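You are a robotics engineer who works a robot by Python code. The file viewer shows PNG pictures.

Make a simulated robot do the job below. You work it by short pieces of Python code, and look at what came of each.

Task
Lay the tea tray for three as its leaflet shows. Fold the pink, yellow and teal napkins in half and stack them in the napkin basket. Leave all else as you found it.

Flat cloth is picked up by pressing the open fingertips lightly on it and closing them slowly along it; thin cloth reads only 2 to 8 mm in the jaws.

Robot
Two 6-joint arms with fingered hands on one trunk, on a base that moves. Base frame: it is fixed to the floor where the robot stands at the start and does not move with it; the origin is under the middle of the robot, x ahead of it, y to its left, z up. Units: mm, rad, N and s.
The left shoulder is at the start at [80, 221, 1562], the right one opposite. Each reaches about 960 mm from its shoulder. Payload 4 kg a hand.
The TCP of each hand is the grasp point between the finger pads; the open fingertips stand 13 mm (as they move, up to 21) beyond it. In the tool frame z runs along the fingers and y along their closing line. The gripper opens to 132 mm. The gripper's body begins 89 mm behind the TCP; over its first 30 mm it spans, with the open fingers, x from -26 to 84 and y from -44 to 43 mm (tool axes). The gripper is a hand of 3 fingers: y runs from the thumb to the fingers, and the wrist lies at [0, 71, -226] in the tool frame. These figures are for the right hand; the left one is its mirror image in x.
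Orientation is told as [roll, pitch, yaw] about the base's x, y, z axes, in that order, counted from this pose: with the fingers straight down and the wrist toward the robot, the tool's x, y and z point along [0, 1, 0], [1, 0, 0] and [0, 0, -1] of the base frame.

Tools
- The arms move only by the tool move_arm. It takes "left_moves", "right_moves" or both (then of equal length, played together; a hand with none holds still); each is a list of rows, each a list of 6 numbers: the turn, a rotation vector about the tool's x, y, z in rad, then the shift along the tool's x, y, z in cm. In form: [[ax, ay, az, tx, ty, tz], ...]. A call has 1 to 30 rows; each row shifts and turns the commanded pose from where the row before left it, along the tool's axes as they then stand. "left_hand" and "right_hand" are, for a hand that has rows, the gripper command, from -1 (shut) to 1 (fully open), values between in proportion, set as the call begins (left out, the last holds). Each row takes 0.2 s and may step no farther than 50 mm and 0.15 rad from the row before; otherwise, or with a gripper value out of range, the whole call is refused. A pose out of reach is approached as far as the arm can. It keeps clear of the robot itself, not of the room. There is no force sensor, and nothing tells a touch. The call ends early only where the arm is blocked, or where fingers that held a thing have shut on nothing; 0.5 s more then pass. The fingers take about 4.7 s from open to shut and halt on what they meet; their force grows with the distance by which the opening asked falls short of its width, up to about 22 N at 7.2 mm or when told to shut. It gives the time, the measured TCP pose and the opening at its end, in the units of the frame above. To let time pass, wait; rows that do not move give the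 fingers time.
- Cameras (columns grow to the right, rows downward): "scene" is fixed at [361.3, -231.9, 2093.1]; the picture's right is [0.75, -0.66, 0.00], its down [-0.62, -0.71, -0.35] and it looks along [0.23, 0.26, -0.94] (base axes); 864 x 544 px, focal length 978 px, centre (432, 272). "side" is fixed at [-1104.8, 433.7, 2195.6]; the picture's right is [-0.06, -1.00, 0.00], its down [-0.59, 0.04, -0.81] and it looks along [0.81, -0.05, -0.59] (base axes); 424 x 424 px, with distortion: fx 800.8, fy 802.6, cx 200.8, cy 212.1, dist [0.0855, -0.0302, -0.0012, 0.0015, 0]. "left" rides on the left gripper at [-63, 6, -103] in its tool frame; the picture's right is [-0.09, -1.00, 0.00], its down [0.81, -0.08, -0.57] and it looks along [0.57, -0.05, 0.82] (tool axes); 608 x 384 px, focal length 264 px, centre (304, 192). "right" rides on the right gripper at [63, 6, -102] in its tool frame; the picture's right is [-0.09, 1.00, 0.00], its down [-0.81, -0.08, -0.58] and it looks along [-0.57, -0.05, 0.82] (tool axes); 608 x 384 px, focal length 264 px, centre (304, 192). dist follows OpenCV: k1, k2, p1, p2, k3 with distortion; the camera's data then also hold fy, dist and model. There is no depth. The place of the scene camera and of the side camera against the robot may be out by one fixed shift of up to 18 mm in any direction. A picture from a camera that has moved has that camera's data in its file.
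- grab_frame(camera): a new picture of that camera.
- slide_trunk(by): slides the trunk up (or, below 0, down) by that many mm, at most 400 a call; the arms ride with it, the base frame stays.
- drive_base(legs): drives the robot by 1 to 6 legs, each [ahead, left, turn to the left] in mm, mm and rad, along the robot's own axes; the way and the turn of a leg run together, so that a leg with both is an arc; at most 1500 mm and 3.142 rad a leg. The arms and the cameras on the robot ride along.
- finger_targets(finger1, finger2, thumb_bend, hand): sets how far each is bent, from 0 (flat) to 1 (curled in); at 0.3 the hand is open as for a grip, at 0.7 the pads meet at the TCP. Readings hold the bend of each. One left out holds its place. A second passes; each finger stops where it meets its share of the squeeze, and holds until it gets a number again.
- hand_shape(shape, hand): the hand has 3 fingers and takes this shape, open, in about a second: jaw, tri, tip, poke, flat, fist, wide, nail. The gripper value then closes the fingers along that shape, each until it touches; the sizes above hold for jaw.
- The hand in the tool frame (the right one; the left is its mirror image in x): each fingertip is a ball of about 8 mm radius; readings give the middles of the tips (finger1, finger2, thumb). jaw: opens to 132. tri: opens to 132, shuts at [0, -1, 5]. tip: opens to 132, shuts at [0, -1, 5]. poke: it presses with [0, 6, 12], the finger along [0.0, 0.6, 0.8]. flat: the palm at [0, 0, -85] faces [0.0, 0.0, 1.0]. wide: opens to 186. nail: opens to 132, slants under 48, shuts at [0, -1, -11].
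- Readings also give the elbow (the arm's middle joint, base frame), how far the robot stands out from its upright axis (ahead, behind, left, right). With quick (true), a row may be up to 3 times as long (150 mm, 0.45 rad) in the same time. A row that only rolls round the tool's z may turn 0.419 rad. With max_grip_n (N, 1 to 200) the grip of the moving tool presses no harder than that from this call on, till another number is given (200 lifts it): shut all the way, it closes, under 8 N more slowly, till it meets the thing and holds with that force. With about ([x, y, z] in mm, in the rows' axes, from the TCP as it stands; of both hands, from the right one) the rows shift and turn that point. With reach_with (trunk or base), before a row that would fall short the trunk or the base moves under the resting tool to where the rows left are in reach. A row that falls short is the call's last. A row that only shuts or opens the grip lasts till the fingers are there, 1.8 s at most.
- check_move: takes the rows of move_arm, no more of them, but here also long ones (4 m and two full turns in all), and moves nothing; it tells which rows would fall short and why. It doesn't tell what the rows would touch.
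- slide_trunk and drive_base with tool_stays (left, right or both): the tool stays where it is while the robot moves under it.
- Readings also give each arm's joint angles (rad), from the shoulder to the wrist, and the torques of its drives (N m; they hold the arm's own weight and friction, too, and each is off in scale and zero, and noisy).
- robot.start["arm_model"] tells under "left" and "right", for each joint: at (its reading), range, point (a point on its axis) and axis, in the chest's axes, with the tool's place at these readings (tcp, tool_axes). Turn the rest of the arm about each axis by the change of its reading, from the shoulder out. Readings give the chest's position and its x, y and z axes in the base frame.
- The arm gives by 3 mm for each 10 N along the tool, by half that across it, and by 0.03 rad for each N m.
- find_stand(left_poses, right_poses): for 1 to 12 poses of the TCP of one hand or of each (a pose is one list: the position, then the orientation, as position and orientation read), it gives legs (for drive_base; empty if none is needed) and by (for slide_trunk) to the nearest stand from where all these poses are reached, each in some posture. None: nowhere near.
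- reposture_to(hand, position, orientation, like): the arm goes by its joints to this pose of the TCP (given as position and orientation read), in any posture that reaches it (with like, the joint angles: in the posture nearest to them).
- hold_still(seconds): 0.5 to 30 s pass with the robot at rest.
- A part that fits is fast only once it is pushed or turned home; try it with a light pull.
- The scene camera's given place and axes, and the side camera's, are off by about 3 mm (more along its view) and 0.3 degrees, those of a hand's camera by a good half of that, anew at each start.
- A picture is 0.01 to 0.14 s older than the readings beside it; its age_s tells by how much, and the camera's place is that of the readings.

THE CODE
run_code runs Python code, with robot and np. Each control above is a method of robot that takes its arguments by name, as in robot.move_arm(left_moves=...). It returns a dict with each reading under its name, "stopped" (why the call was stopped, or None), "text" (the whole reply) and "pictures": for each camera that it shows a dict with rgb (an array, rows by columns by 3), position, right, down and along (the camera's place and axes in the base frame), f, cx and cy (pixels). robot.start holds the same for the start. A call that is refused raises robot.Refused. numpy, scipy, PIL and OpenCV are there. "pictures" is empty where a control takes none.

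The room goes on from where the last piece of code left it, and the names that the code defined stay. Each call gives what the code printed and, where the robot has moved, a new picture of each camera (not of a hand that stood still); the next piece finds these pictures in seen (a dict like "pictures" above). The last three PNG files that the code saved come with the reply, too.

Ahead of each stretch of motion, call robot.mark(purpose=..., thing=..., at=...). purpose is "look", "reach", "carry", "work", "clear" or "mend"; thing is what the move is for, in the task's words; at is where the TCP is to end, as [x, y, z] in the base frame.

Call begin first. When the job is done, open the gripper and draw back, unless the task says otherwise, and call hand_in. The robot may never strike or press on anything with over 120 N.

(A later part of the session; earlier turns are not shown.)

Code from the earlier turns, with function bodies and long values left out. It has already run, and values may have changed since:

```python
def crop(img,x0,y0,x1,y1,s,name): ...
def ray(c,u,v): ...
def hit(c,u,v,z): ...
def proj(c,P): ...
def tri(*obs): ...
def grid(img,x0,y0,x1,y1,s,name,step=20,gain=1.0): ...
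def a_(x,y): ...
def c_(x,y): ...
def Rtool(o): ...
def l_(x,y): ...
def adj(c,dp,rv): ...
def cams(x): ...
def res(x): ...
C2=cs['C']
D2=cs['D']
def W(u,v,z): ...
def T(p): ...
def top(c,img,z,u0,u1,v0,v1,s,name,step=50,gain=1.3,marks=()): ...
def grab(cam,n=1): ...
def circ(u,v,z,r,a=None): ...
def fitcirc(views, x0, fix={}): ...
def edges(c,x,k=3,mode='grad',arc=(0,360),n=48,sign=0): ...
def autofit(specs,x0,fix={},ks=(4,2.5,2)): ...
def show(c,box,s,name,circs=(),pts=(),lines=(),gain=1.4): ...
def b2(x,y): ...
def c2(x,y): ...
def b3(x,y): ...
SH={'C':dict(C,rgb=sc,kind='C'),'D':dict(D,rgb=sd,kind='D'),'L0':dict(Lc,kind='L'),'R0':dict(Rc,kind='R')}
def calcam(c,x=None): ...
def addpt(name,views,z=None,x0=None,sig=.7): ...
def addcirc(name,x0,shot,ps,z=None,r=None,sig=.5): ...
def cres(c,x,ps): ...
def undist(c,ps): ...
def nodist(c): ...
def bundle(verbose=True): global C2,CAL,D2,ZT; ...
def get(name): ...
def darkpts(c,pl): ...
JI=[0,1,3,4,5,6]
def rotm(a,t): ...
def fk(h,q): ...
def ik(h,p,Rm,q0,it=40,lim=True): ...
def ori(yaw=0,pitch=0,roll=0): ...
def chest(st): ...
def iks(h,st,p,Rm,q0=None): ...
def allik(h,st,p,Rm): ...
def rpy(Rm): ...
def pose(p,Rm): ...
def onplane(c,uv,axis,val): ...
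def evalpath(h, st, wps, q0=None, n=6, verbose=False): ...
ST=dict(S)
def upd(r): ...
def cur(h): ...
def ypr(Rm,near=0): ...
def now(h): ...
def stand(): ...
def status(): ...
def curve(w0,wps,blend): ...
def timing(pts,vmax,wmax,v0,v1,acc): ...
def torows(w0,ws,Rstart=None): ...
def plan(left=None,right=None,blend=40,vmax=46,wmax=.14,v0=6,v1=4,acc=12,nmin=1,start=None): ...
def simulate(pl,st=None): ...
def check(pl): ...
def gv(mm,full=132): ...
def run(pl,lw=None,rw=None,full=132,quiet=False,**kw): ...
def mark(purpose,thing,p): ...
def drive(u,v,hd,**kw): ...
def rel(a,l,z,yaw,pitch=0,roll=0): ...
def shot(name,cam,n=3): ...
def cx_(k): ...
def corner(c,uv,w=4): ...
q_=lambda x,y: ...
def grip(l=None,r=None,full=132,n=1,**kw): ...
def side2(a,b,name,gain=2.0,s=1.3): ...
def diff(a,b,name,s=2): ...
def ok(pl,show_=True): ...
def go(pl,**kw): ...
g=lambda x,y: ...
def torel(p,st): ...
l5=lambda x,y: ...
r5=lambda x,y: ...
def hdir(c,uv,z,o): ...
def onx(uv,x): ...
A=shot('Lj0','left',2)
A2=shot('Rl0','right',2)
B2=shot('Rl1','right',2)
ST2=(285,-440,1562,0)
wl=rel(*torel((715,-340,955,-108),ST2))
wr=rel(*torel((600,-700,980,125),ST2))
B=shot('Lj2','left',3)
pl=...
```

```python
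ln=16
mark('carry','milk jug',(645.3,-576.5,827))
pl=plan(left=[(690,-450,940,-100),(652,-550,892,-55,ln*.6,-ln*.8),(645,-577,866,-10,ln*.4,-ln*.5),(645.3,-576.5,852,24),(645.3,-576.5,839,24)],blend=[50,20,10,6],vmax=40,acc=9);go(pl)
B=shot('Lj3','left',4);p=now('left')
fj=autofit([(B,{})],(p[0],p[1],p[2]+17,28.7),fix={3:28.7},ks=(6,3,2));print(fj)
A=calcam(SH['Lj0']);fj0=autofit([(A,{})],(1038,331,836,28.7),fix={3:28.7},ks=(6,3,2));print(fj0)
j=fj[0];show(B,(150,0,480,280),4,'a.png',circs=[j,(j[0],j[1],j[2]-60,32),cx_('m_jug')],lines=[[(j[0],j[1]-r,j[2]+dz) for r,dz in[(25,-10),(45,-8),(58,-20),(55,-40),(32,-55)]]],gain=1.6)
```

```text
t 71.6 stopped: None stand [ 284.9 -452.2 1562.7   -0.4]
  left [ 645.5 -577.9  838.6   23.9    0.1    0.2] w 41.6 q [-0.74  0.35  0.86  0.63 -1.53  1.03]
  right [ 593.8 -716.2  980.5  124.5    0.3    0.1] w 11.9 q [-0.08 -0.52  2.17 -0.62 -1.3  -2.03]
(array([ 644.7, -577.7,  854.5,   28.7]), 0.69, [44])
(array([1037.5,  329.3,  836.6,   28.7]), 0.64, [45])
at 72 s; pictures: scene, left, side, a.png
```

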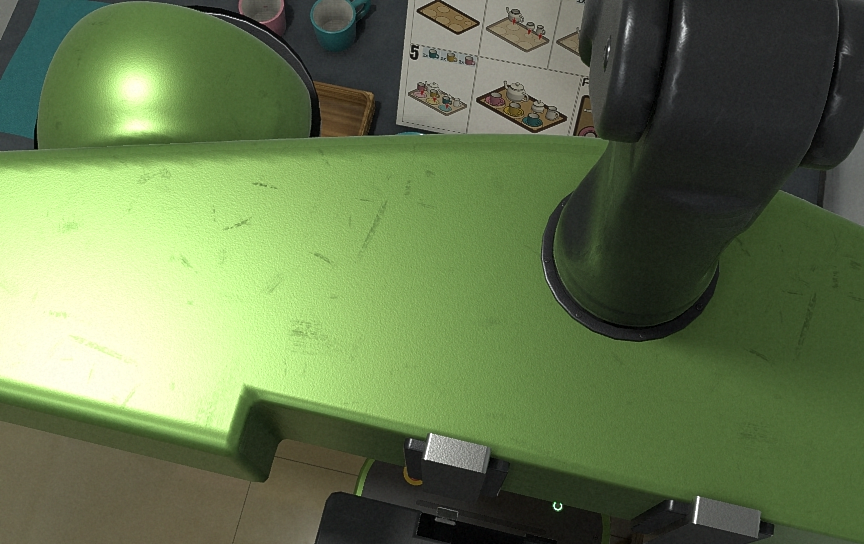

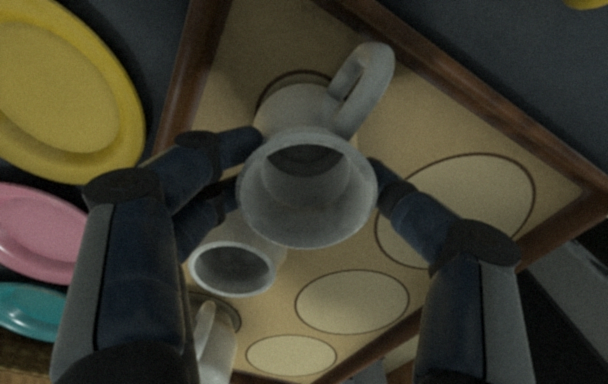

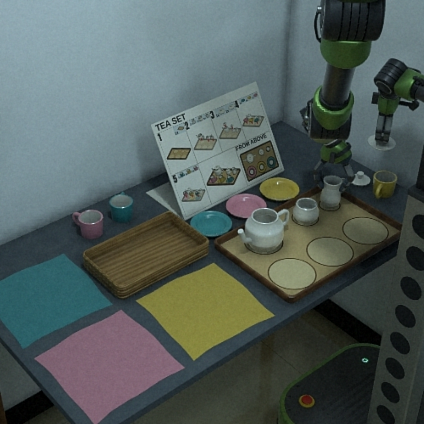

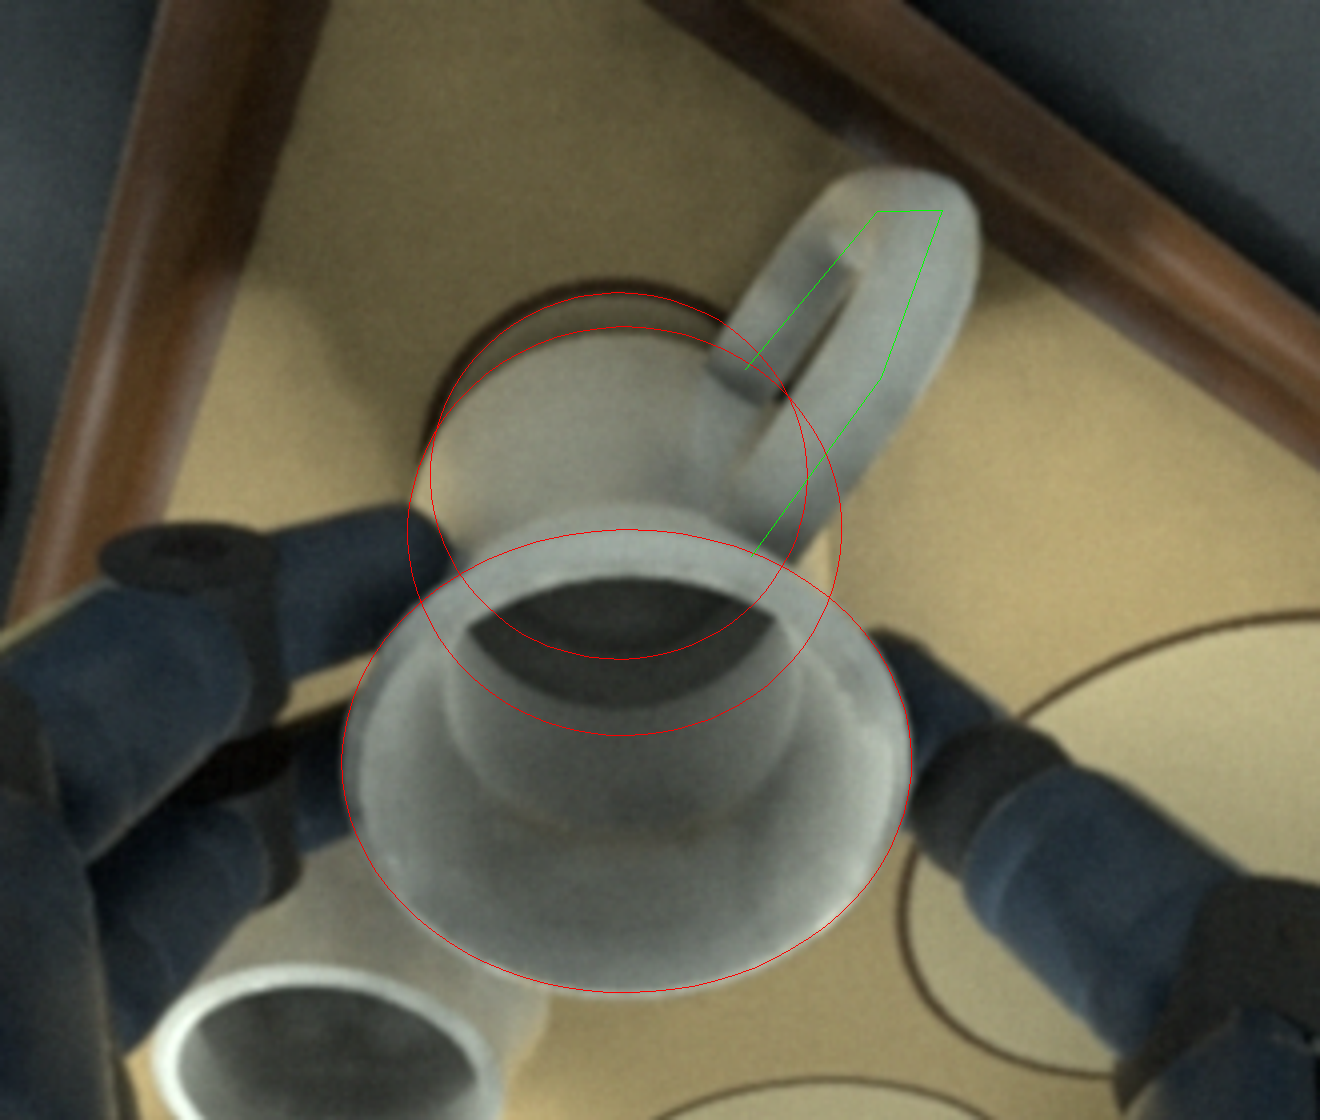

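```python
pl=plan(left=[(646.5,-577.8,827.2,24)],v0=6,v1=2,acc=4);go(pl)
mark('clear','milk jug',(646,-577,885))
grip(l=80)
def plan2(left,right,lag=(0,0),**kw):
    "each hand at its own pace; lag = rows each waits first"
    out={}
    for h,wps,lg in(('left',left,lag[0]),('right',right,lag[1])):
        k={a:(b[h] if isinstance(b,dict) and a!='start' else b) for a,b in kw.items()}
        d=plan(**{h:wps},**k)[h];d['ws']=np.vstack([np.tile(d['w0'],(lg,1)),d['ws']]);out[h]=d
    n=max(len(d['ws']) for d in out.values())
    for d in out.values():
        d['ws']=np.vstack([d['ws'],np.tile(d['ws'][-1],(n-len(d['ws']),1))]);d['rows']=torows(d['w0'],d['ws'])
    return out
def gap(pl):
    "least distance between the two arms' centre lines"
    segs={};st=stand();c,Rc_=chest(st)
    for h in('left','right'):
        q=np.array(ST[h+'_joint angles'])[JI];L=[]
        ws=pl[h]['ws'] if h in pl else [now(h)]*len(next(iter(pl.values()))['ws'])
        for w in ws:
            q=iks(h,st,w[:3],ori(*w[3:]),q)[0];p,Rm,ps,_=fk(h,q);sx=1 if h=='right' else -1
            K=[ps[2],ps[4],p+Rm@[0,0,-130],p]
            L.append(np.vstack([np.linspace(a,b,8) for a,b in zip(K[:-1],K[1:])]+[p+Rm@[sx*50,0,-100]]))
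        segs[h]=L
    return [int(np.linalg.norm(a[:,None]-b[None],axis=2).min()) for a,b in zip(segs['left'],segs['right'])]
ln=18
pl=plan2([(646,-577,888,20,ln*.2,-ln*.3),(650,-550,895,-45,ln*.6,-ln*.8),(720,-400,925,-100),(740,0,925,-122)],[(615,-520,960,135),(640.5,-296.5,945,150),(640.5,-296.5,912,150)],lag=(0,14),blend={'left':[10,30,90],'right':[80,28]},acc=11)
simulate(pl);print(ok(pl),gap(pl))
```

```text
t 72.7 stopped: None stand [ 284.9 -452.2 1562.7   -0.4]
  left [ 646.3 -577.3  827.9   23.8   -0.     0. ] w 41.9 q [-0.74  0.37  0.78  0.63 -1.49  1.  ]
  right [ 593.8 -716.1  980.5  124.5    0.3    0.1] w 12.2 q [-0.08 -0.52  2.17 -0.62 -1.3  -2.03]
t 74.1 stopped: None stand [ 284.9 -452.2 1562.7   -0.5]
  left [ 646.4 -577.4  827.2   23.9    0.1    0.2] w 78.6 q [-0.74  0.37  0.78  0.63 -1.49  1.  ]
  right [ 594.  -716.3  980.4  124.5    0.3    0.1] w 12.2 q [-0.08 -0.52  2.17 -0.61 -1.3  -2.03]
left 28 rows; margins [0.47, 0.41, 0.34, 0.28, 0.23, 0.19, 0.16, 0.13, 0.11, 0.1, 0.09, 0.08, 0.05, 0.04, 0.04, 0.06, 0.11, 0.19, 0.29, 0.39, 0.5, 0.61, 0.72, 0.83, 0.75, 0.64, 0.56, 0.52] max dq 0.20 q end [ 0.48 -0.01  1.58 -0.41 -0.99 -2.48]
right 28 rows; margins [0.4, 0.4, 0.4, 0.4, 0.4, 0.4, 0.4, 0.4, 0.4, 0.4, 0.4, 0.4, 0.4, 0.4, 0.41, 0.42, 0.45, 0.49, 0.42, 0.37, 0.34, 0.33, 0.33, 0.35, 0.38, 0.42, 0.46, 0.48] max dq 0.15 q end [-1.1   0.25  1.22 -0.7  -1.52 -1.47]
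True [124, 119, 119, 118, 119, 121, 125, 131, 139, 149, 162, 177, 186, 196, 199, 197, 191, 184, 178, 171, 163, 155, 141, 129, 120, 114, 120, 127]
at 74 s; pictures: scene, left, side
```

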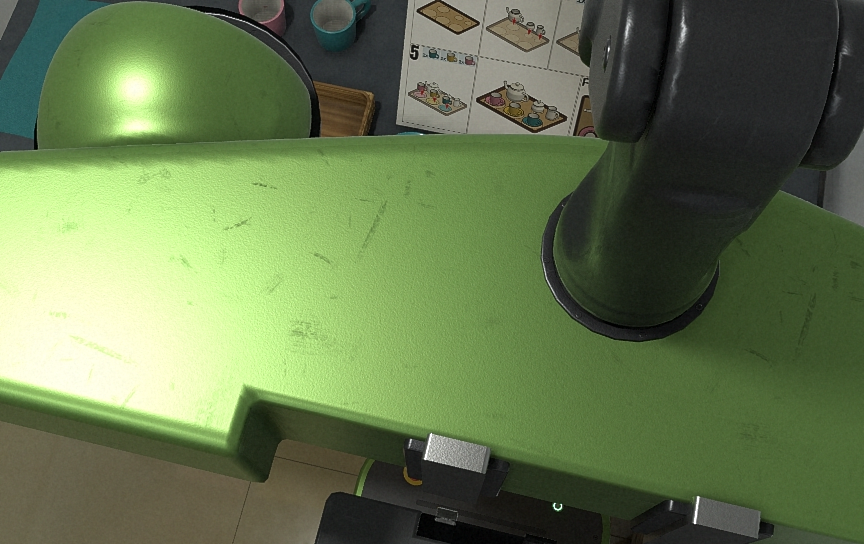

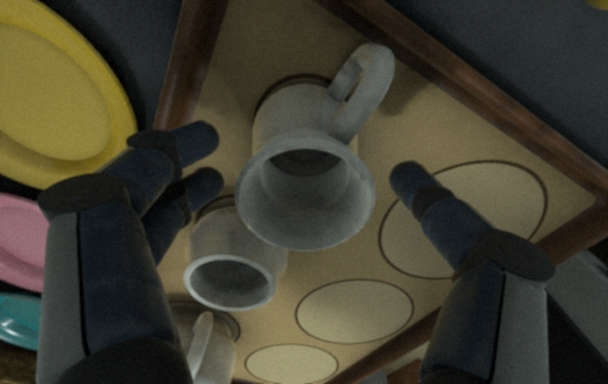

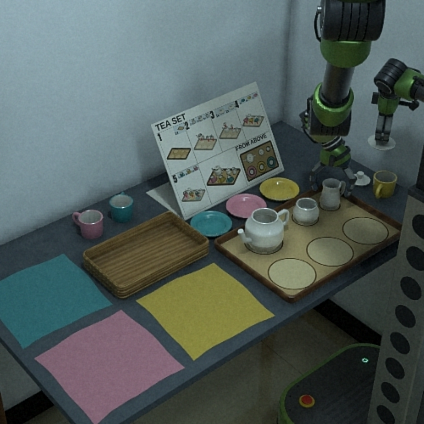

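```python
pl=plan2([(646,-577,888,20,ln*.2,-ln*.3),(658,-535,895,-45,ln*.6,-ln*.8),(725,-380,925,-100),(700,70,925,-122)],[(615,-520,960,140),(641.8,-297.5,945,165),(641.8,-297.5,906,165)],lag=(0,16),blend={'left':[10,30,90],'right':[80,28]},acc=11)
print(gap(pl))
mark('carry','teapot lid',(641.8,-297.5,886))
go(pl,lw=132)
R7=shot('R7','right',4);diff(A2['rgb'],R7['rgb'],'a.png')
A2c=calcam(SH['Rl0']);l0=autofit([(A2c,dict(sign=-1))],(1044.7,218.8,769.6,40.5),fix={2:769.6},ks=(4,2,2));print('lid at pick',l0)
C4=calcam(SH['C4']);pt=autofit([(C4,dict(sign=-1))],(640.5,-296.5,862.6,37.8),fix={2:862.6},ks=(1.5,1.2));print('pot now',pt)
p=now('right');show(R7,(150,0,480,280),4,'b.png',circs=[pt[0],(pt[0][0],pt[0][1],825,55),(p[0]-1.6,p[1]+.5,p[2]-21,40.5)],gain=1.6)
```

```text
[124, 119, 119, 121, 124, 128, 134, 141, 151, 163, 177, 193, 203, 214, 225, 239, 250, 260, 267, 267, 259, 251, 237, 223, 206, 189, 173, 166, 171, 173]
t 81.4 stopped: None stand [ 284.9 -452.2 1562.7   -0.4]
  left [ 696.4   70.1  922.7 -121.6   -0.1    0.1] w 131.8 q [ 0.69 -0.01  1.58 -0.27 -0.92 -2.71]
  right [ 642.2 -296.   905.8  165.    -0.1   -0.1] w 12.4 q [-1.09  0.19  1.29 -0.7  -1.35 -1.69]
lid at pick (array([1044.4,  219.7,  769.6,   41. ]), 0.59, [40])
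pot now (array([ 639. , -295.2,  862.6,   37.7]), 0.2, [35])
at 81 s; pictures: scene, right, left, side, a.png, b.png
```

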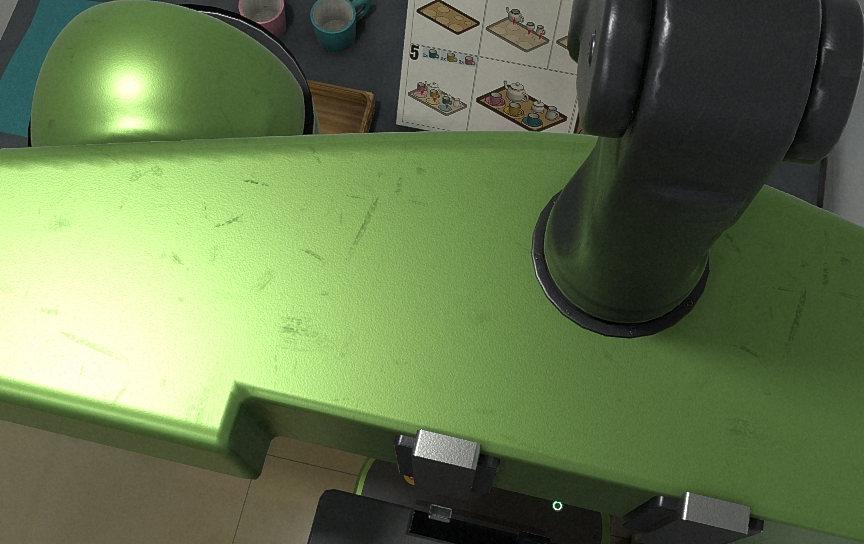

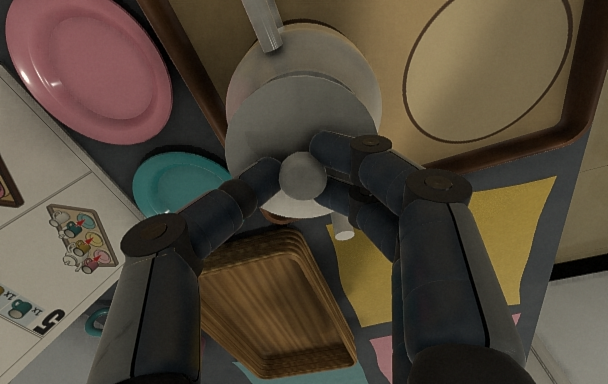

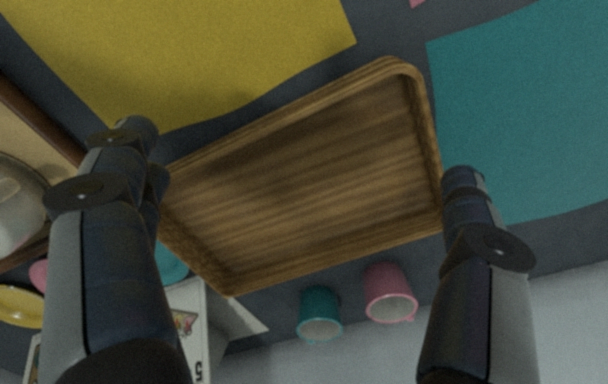

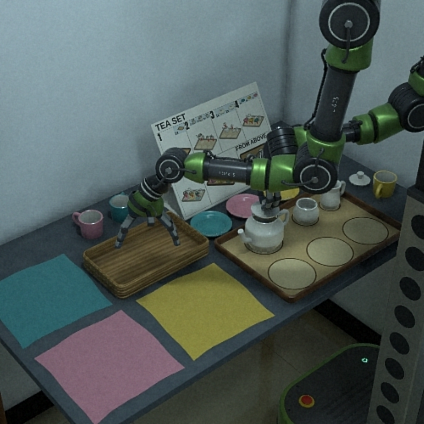

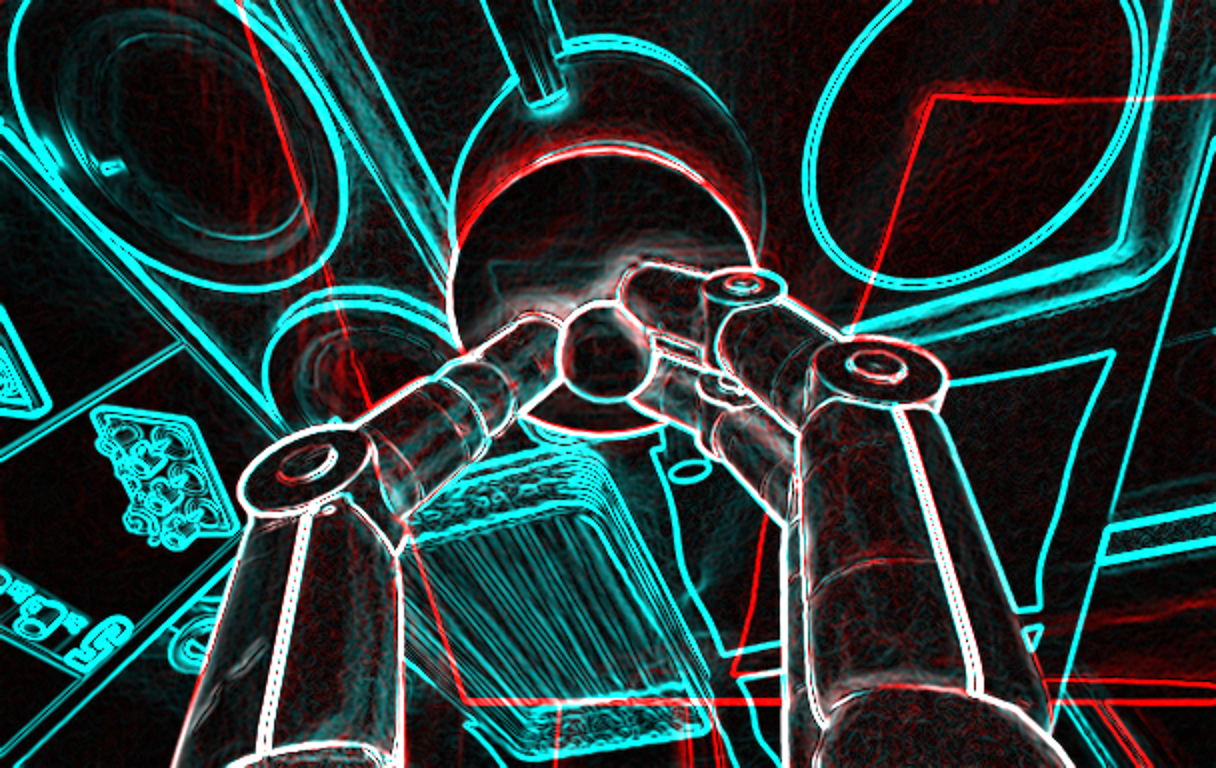

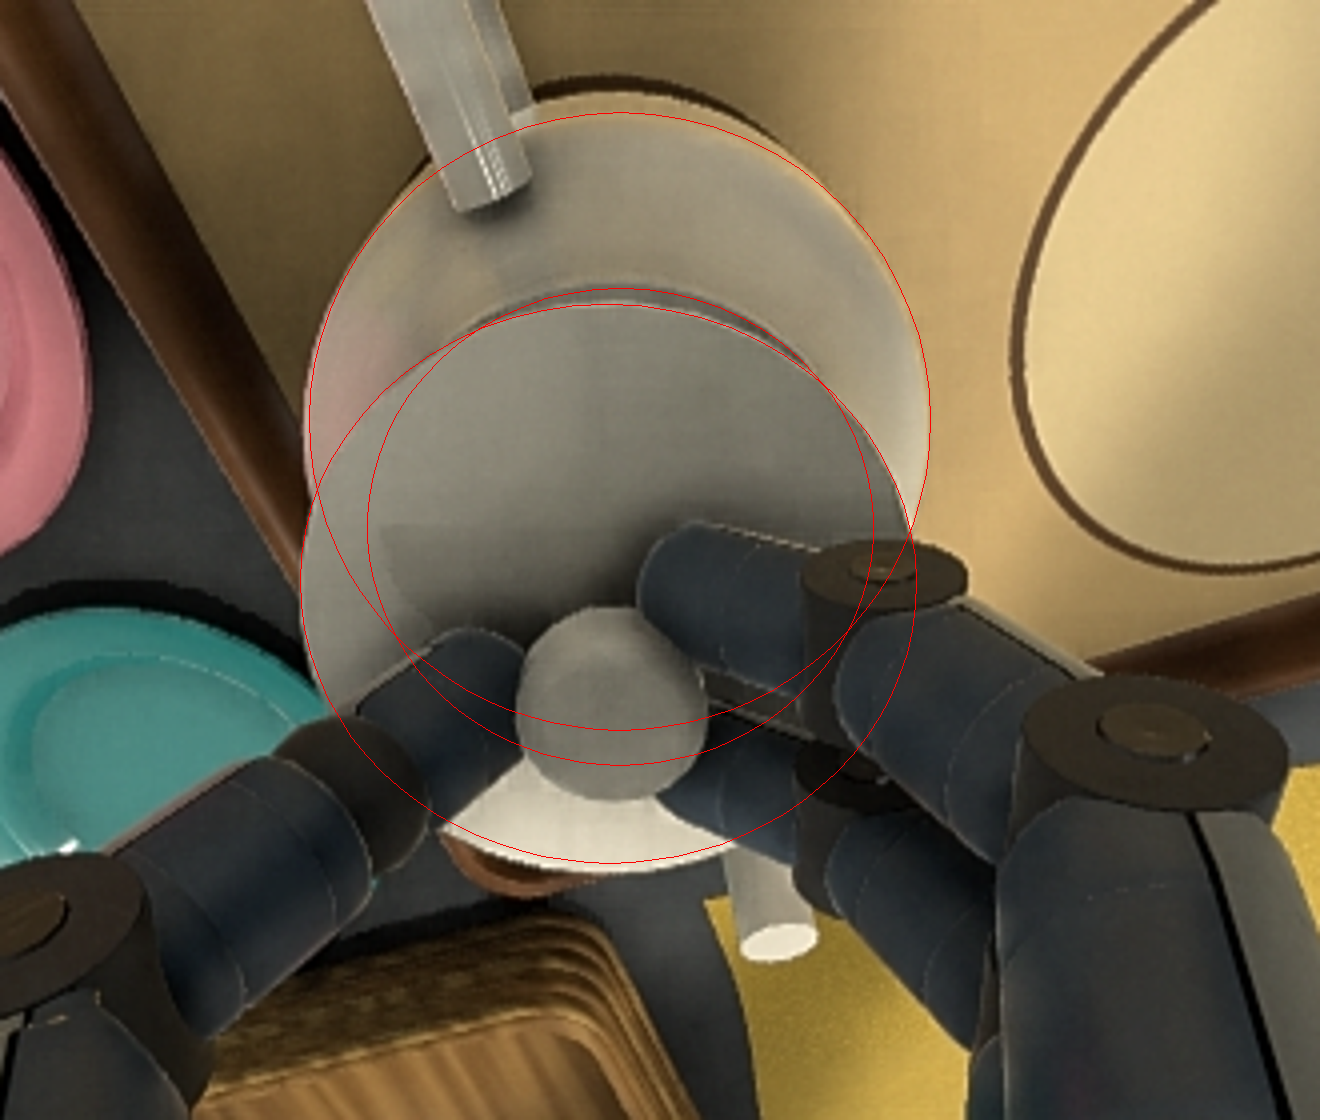

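```python
pl=plan(right=[(641.1,-296.4,886.0,165)],v0=6,v1=2,acc=3);go(pl)
R8=shot('R8','right',3);diff(R7['rgb'],R8['rgb'],'a.png');print(ST['right_joint torques'])
D8=shot('D8','side',6);grid(D8['rgb'],225,185,305,260,12,'b.png',gain=1.3)
```

```text
t 82.6 stopped: None stand [ 284.9 -452.2 1562.7   -0.4]
  left [ 696.5   70.2  922.8 -121.6   -0.1    0.1] w 131.8 q [ 0.69 -0.01  1.58 -0.27 -0.92 -2.71]
  right [ 641.1 -297.2  886.4  165.1   -0.1   -0.1] w 12.4 q [-1.09  0.2   1.22 -0.7  -1.31 -1.65]
[0.05, 14.23, 0.8, 8.85, -0.38, 0.31, -0.26]
at 83 s; pictures: scene, right, side, a.png, b.png
```

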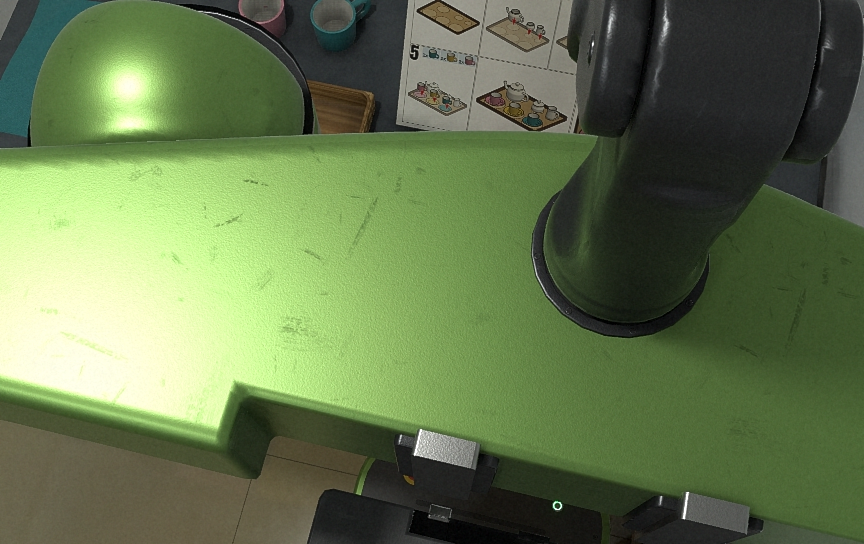

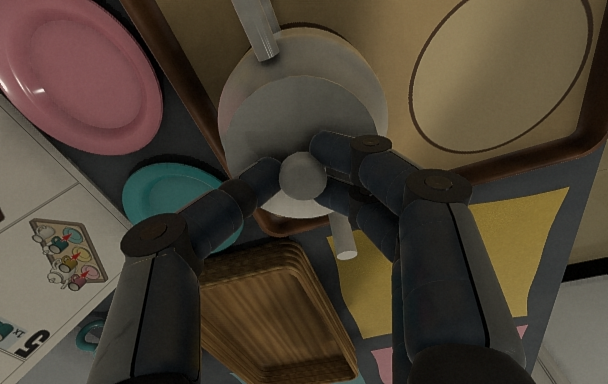

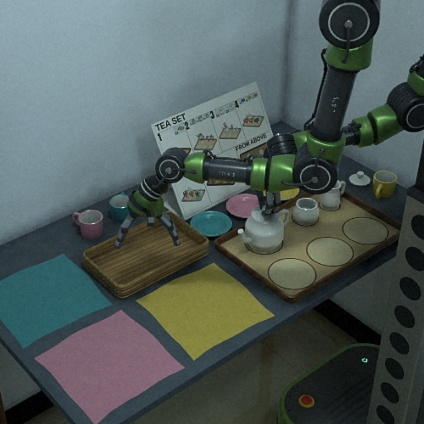

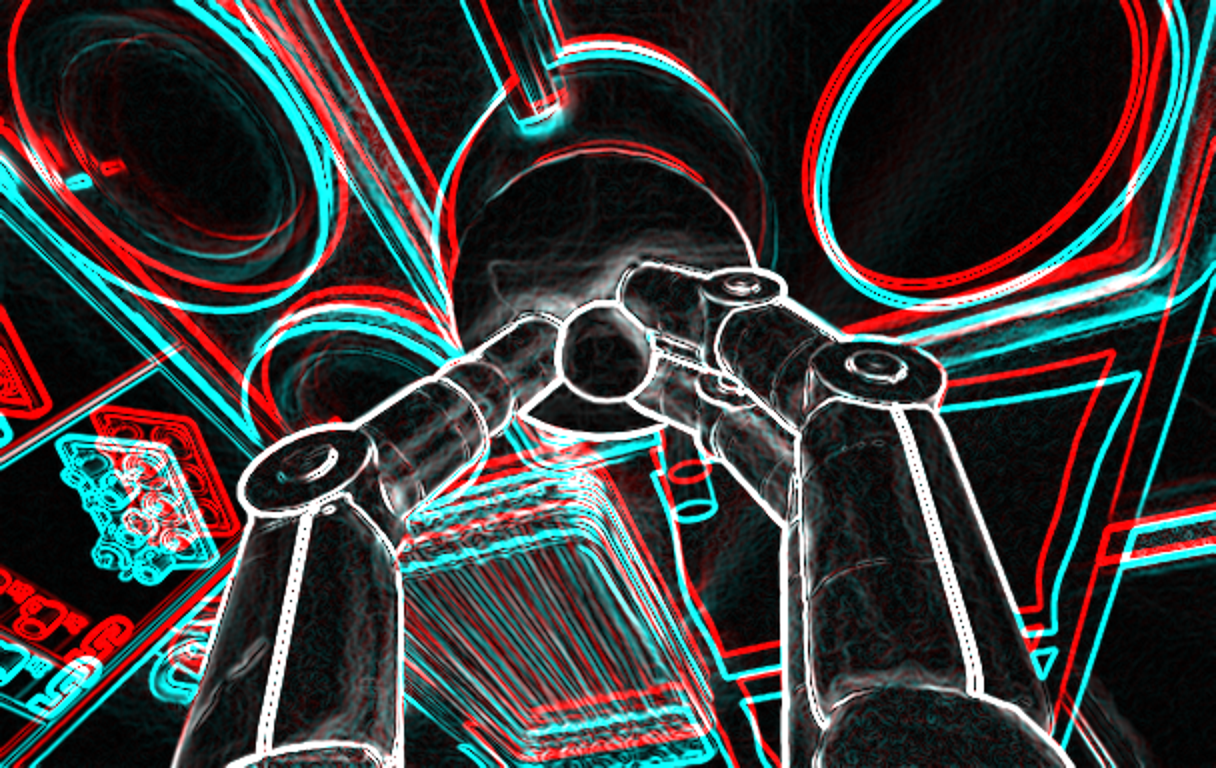

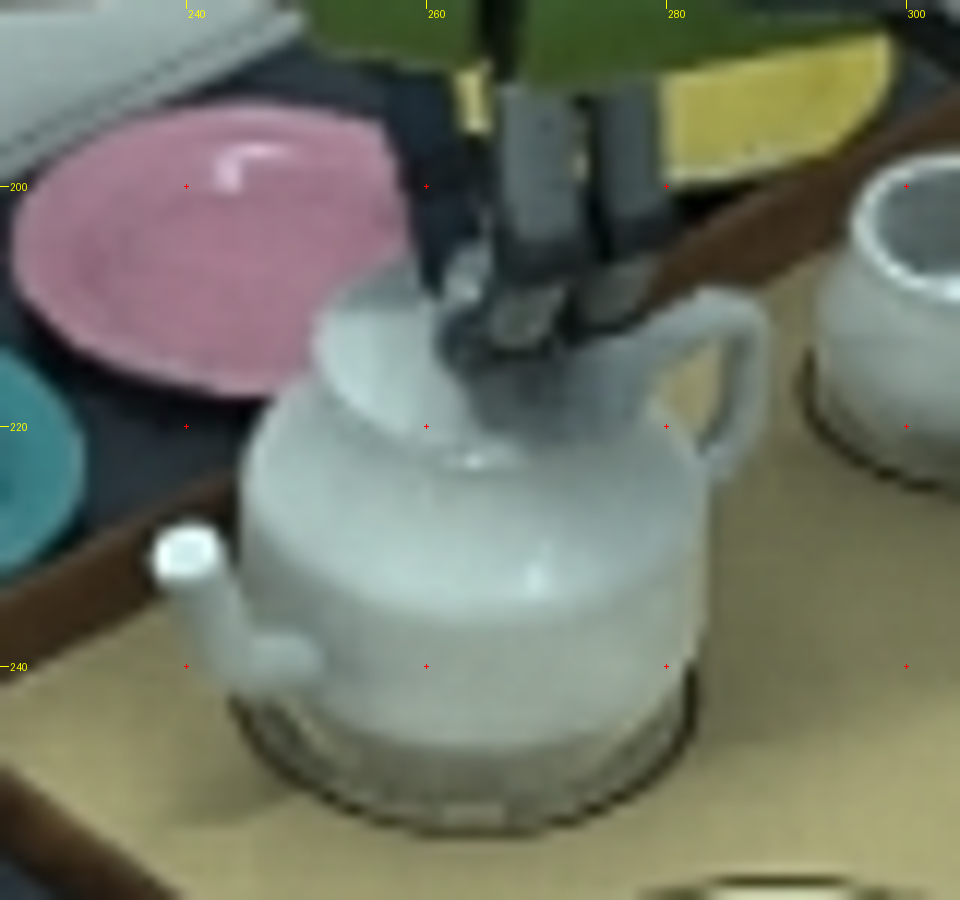

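```python
mark('clear','teapot lid',(641,-297,920))
grip(r=44)
R9=shot('R9','right',3);diff(R8['rgb'],R9['rgb'],'a.png')
mark('reach','sugar bowl lid',(676.5,-748.8,790))
pl=plan(right=[(641,-297,925,165),(676.5,-700,895,100),(676.5,-750,875,95),(676.8,-750.3,826,95)],blend=[22,60,25]);simulate(pl);go(pl)
R10=shot('R10','right',4);k=get('sknob')
sl=autofit([(R10,dict(sign=-1)),(C2,dict(sign=-1)),(D2,dict(sign=-1,arc=(30,190)))],(k['u'],k['v'],768.5,33.4));print(sl,k)
show(R10,(180,40,430,260),4.5,'b.png',circs=[(k['u'],k['v'],k['z'],9.5),(k['u'],k['v'],783,11),sl[0]],gain=1.5)
```

```text
t 84.0 stopped: None stand [ 284.9 -452.2 1562.7   -0.4]
  left [ 696.5   70.1  922.7 -121.6   -0.1    0.1] w 131.8 q [ 0.69 -0.01  1.58 -0.27 -0.92 -2.71]
  right [ 641.2 -297.4  886.4  165.    -0.1   -0.1] w 43.5 q [-1.09  0.2   1.22 -0.7  -1.31 -1.65]
right 15 rows; margins [0.67, 0.61, 0.56, 0.52, 0.49, 0.47, 0.46, 0.47, 0.48, 0.5, 0.53, 0.58, 0.66, 0.7, 0.73] max dq 0.15 q end [ 0.01 -0.13  1.41 -0.73 -1.28 -1.46]
t 88.0 stopped: None stand [ 284.9 -452.2 1562.7   -0.4]
  left [ 696.5   69.5  923.  -121.6   -0.1    0.1] w 131.8 q [ 0.69 -0.01  1.58 -0.27 -0.92 -2.71]
  right [ 677.4 -750.2  825.4   94.9    0.5    0.3] w 43.5 q [ 0.03 -0.13  1.41 -0.73 -1.27 -1.46]
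(array([ 677.1, -748.8,  769.6,   33.3]), 0.3, [47, 48, 41]) {'u': 676.4, 'v': -748.8, 'z': 794.2}
at 88 s; pictures: scene, right, side, a.png, b.png
```

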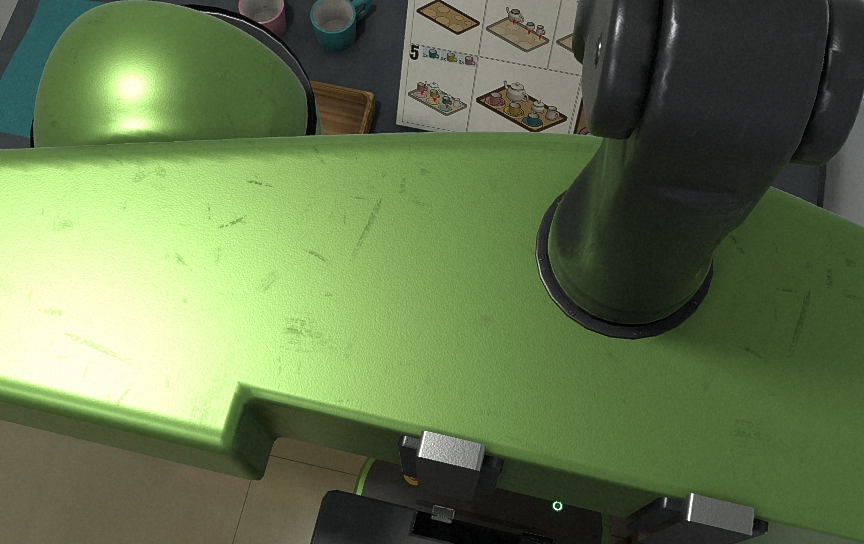

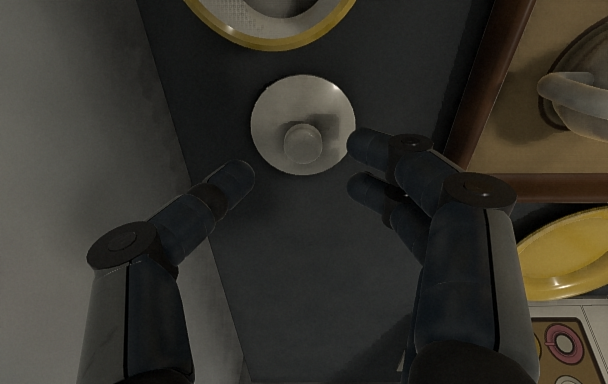

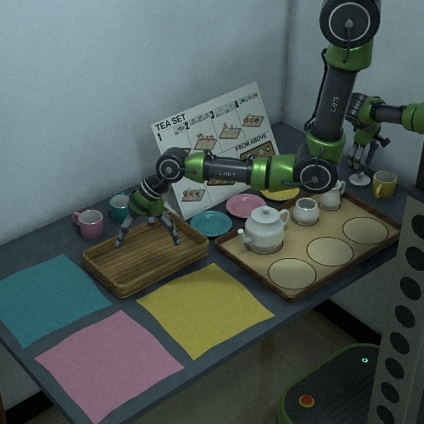

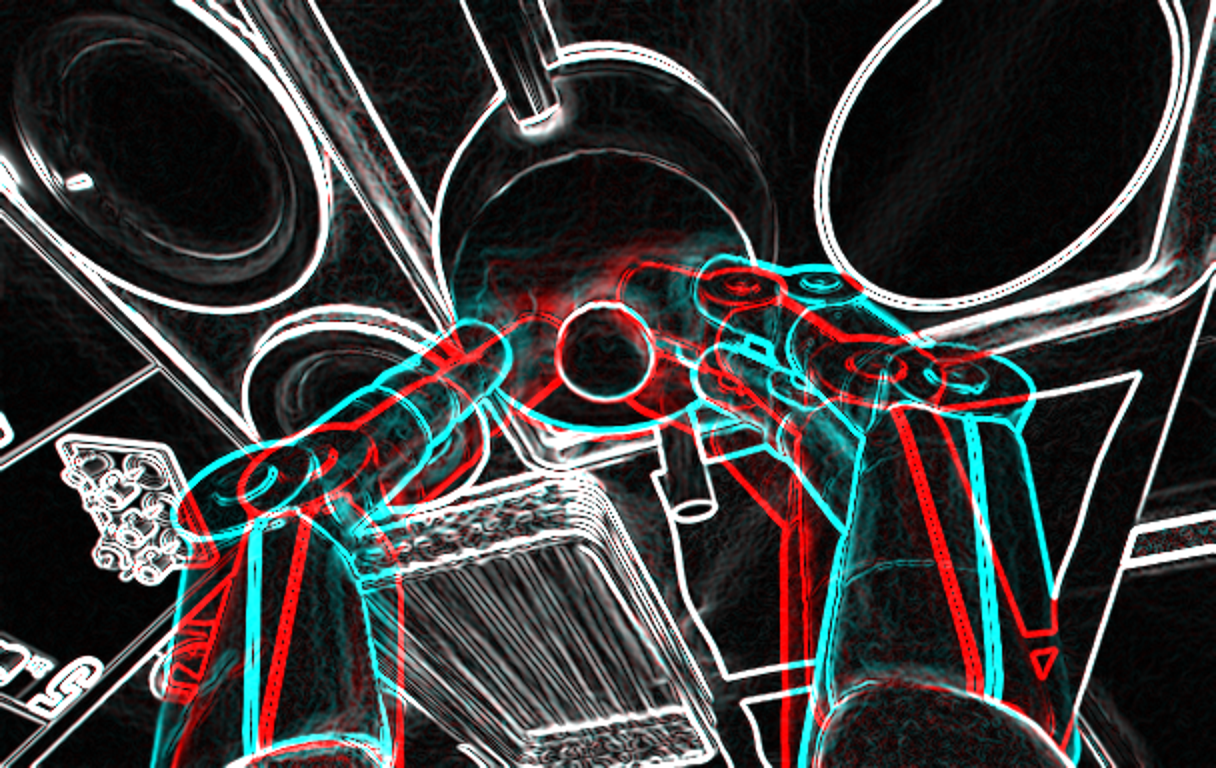

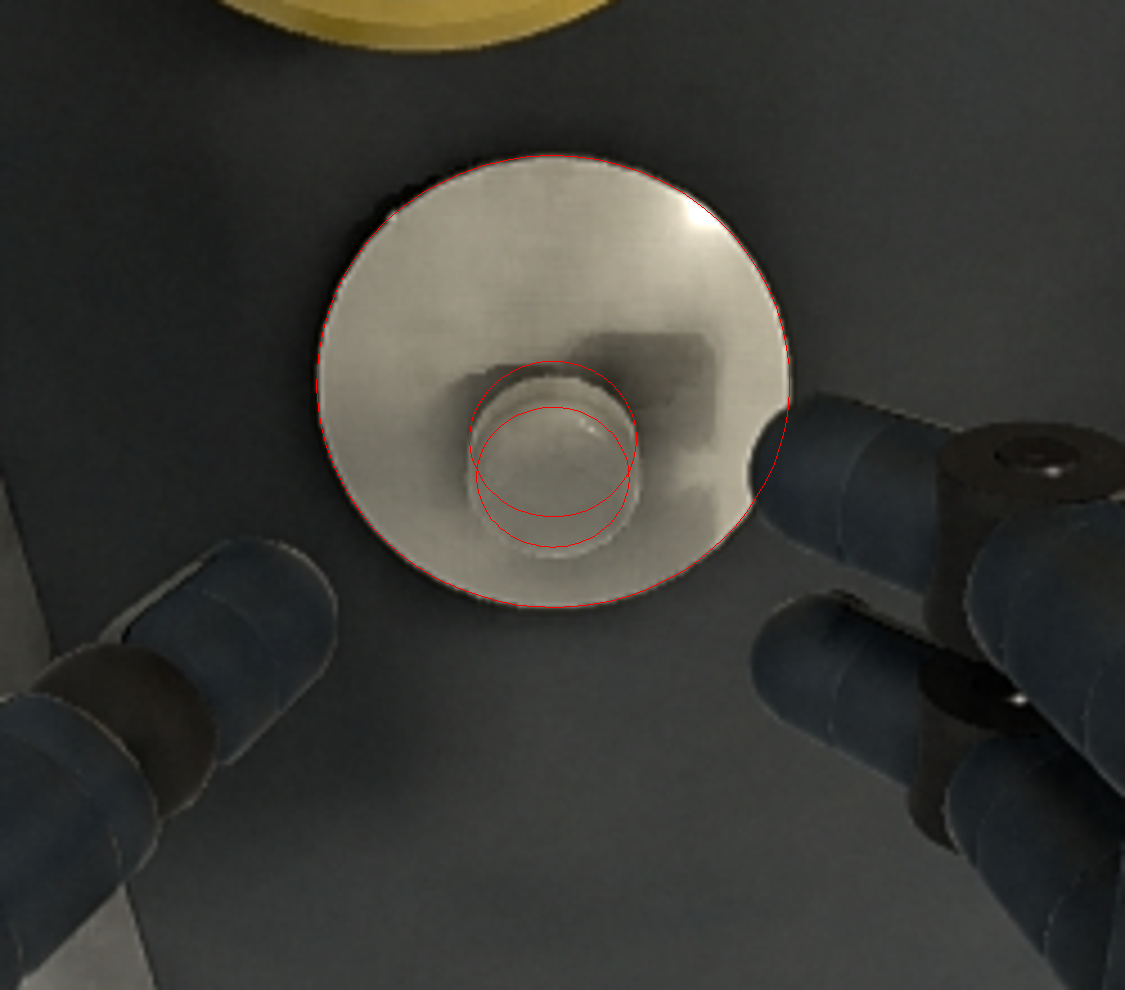

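```python
pl=plan(right=[(677,-750.3,790.5,95)],vmax=20,v1=3,acc=6);go(pl,rw=40,quiet=True)
grip(r=0,max_grip_n=12);print(ST['right_fingertips']);pk=now('right')
A2=shot('Rl2','right',2)
l0=autofit([(A2,dict(sign=-1))],sl[0],fix={2:769.6},ks=(4,2,2));print('lid at pick',l0)
sb=autofit([(C4,dict(sign=-1))],(645.2,-471.5,820.9,31),fix={2:820.9},ks=(1.5,1.2));print('bowl',sb)
assert 8<ST['right_gripper_width']<20
def carryoff(off,dy):
    a=np.radians(dy);return np.array([off[0]*np.cos(a)-off[1]*np.sin(a),off[0]*np.sin(a)+off[1]*np.cos(a)])
tg=sb[0][:2]-carryoff(l0[0][:2]-pk[:2],135-pk[3]);print(tg)
mark('carry','sugar bowl lid',(*tg,844.5))
pl=plan(right=[(677,-748,900,100),(*tg,900,135),(*tg,862,135)],blend=[50,30],vmax=40,acc=9);go(pl)
R11=shot('R11','right',3);diff(A2['rgb'],R11['rgb'],'a.png');p=now('right')
o=p[:2]+carryoff(l0[0][:2]-pk[:2],p[3]-pk[3]);print(o)
show(R11,(150,0,480,280),4,'b.png',circs=[sb[0],(sb[0][0],sb[0][1],793,39),(o[0],o[1],769.6+p[2]-pk[2],33.4)],gain=1.6)
```

```text
t 91.6 stopped: None stand [ 284.9 -452.2 1562.7   -0.4]
  left [ 696.5   69.6  923.1 -121.6   -0.1    0.1] w 131.8 q [ 0.69 -0.01  1.58 -0.27 -0.92 -2.71]
  right [ 676.4 -749.8  790.1   94.9   -0.1    0.1] w 14.6 q [ 0.02 -0.08  1.25 -0.76 -1.19 -1.38]
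[[12.3, 12.7, 4.4], [-11.6, 14.2, 4.9], [-0.6, -16.5, 3.5]]
lid at pick (array([ 678.7, -748.6,  769.6,   33.8]), 0.43, [41])
bowl (array([ 644.4, -471.7,  820.9,   30.9]), 0.3, [44])
[ 643.371 -474.079]
t 95.2 stopped: None stand [ 284.9 -452.2 1562.7   -0.4]
  left [ 696.5   70.   922.8 -121.6   -0.1    0.1] w 131.8 q [ 0.69 -0.01  1.58 -0.27 -0.92 -2.71]
  right [ 643.  -473.6  861.3  135.2   -0.1   -0.3] w 14.6 q [-0.83 -0.08  1.47 -0.7  -1.46 -1.43]
[ 644.045 -471.23 ]
at 95 s; pictures: scene, right, side, a.png, b.png
```

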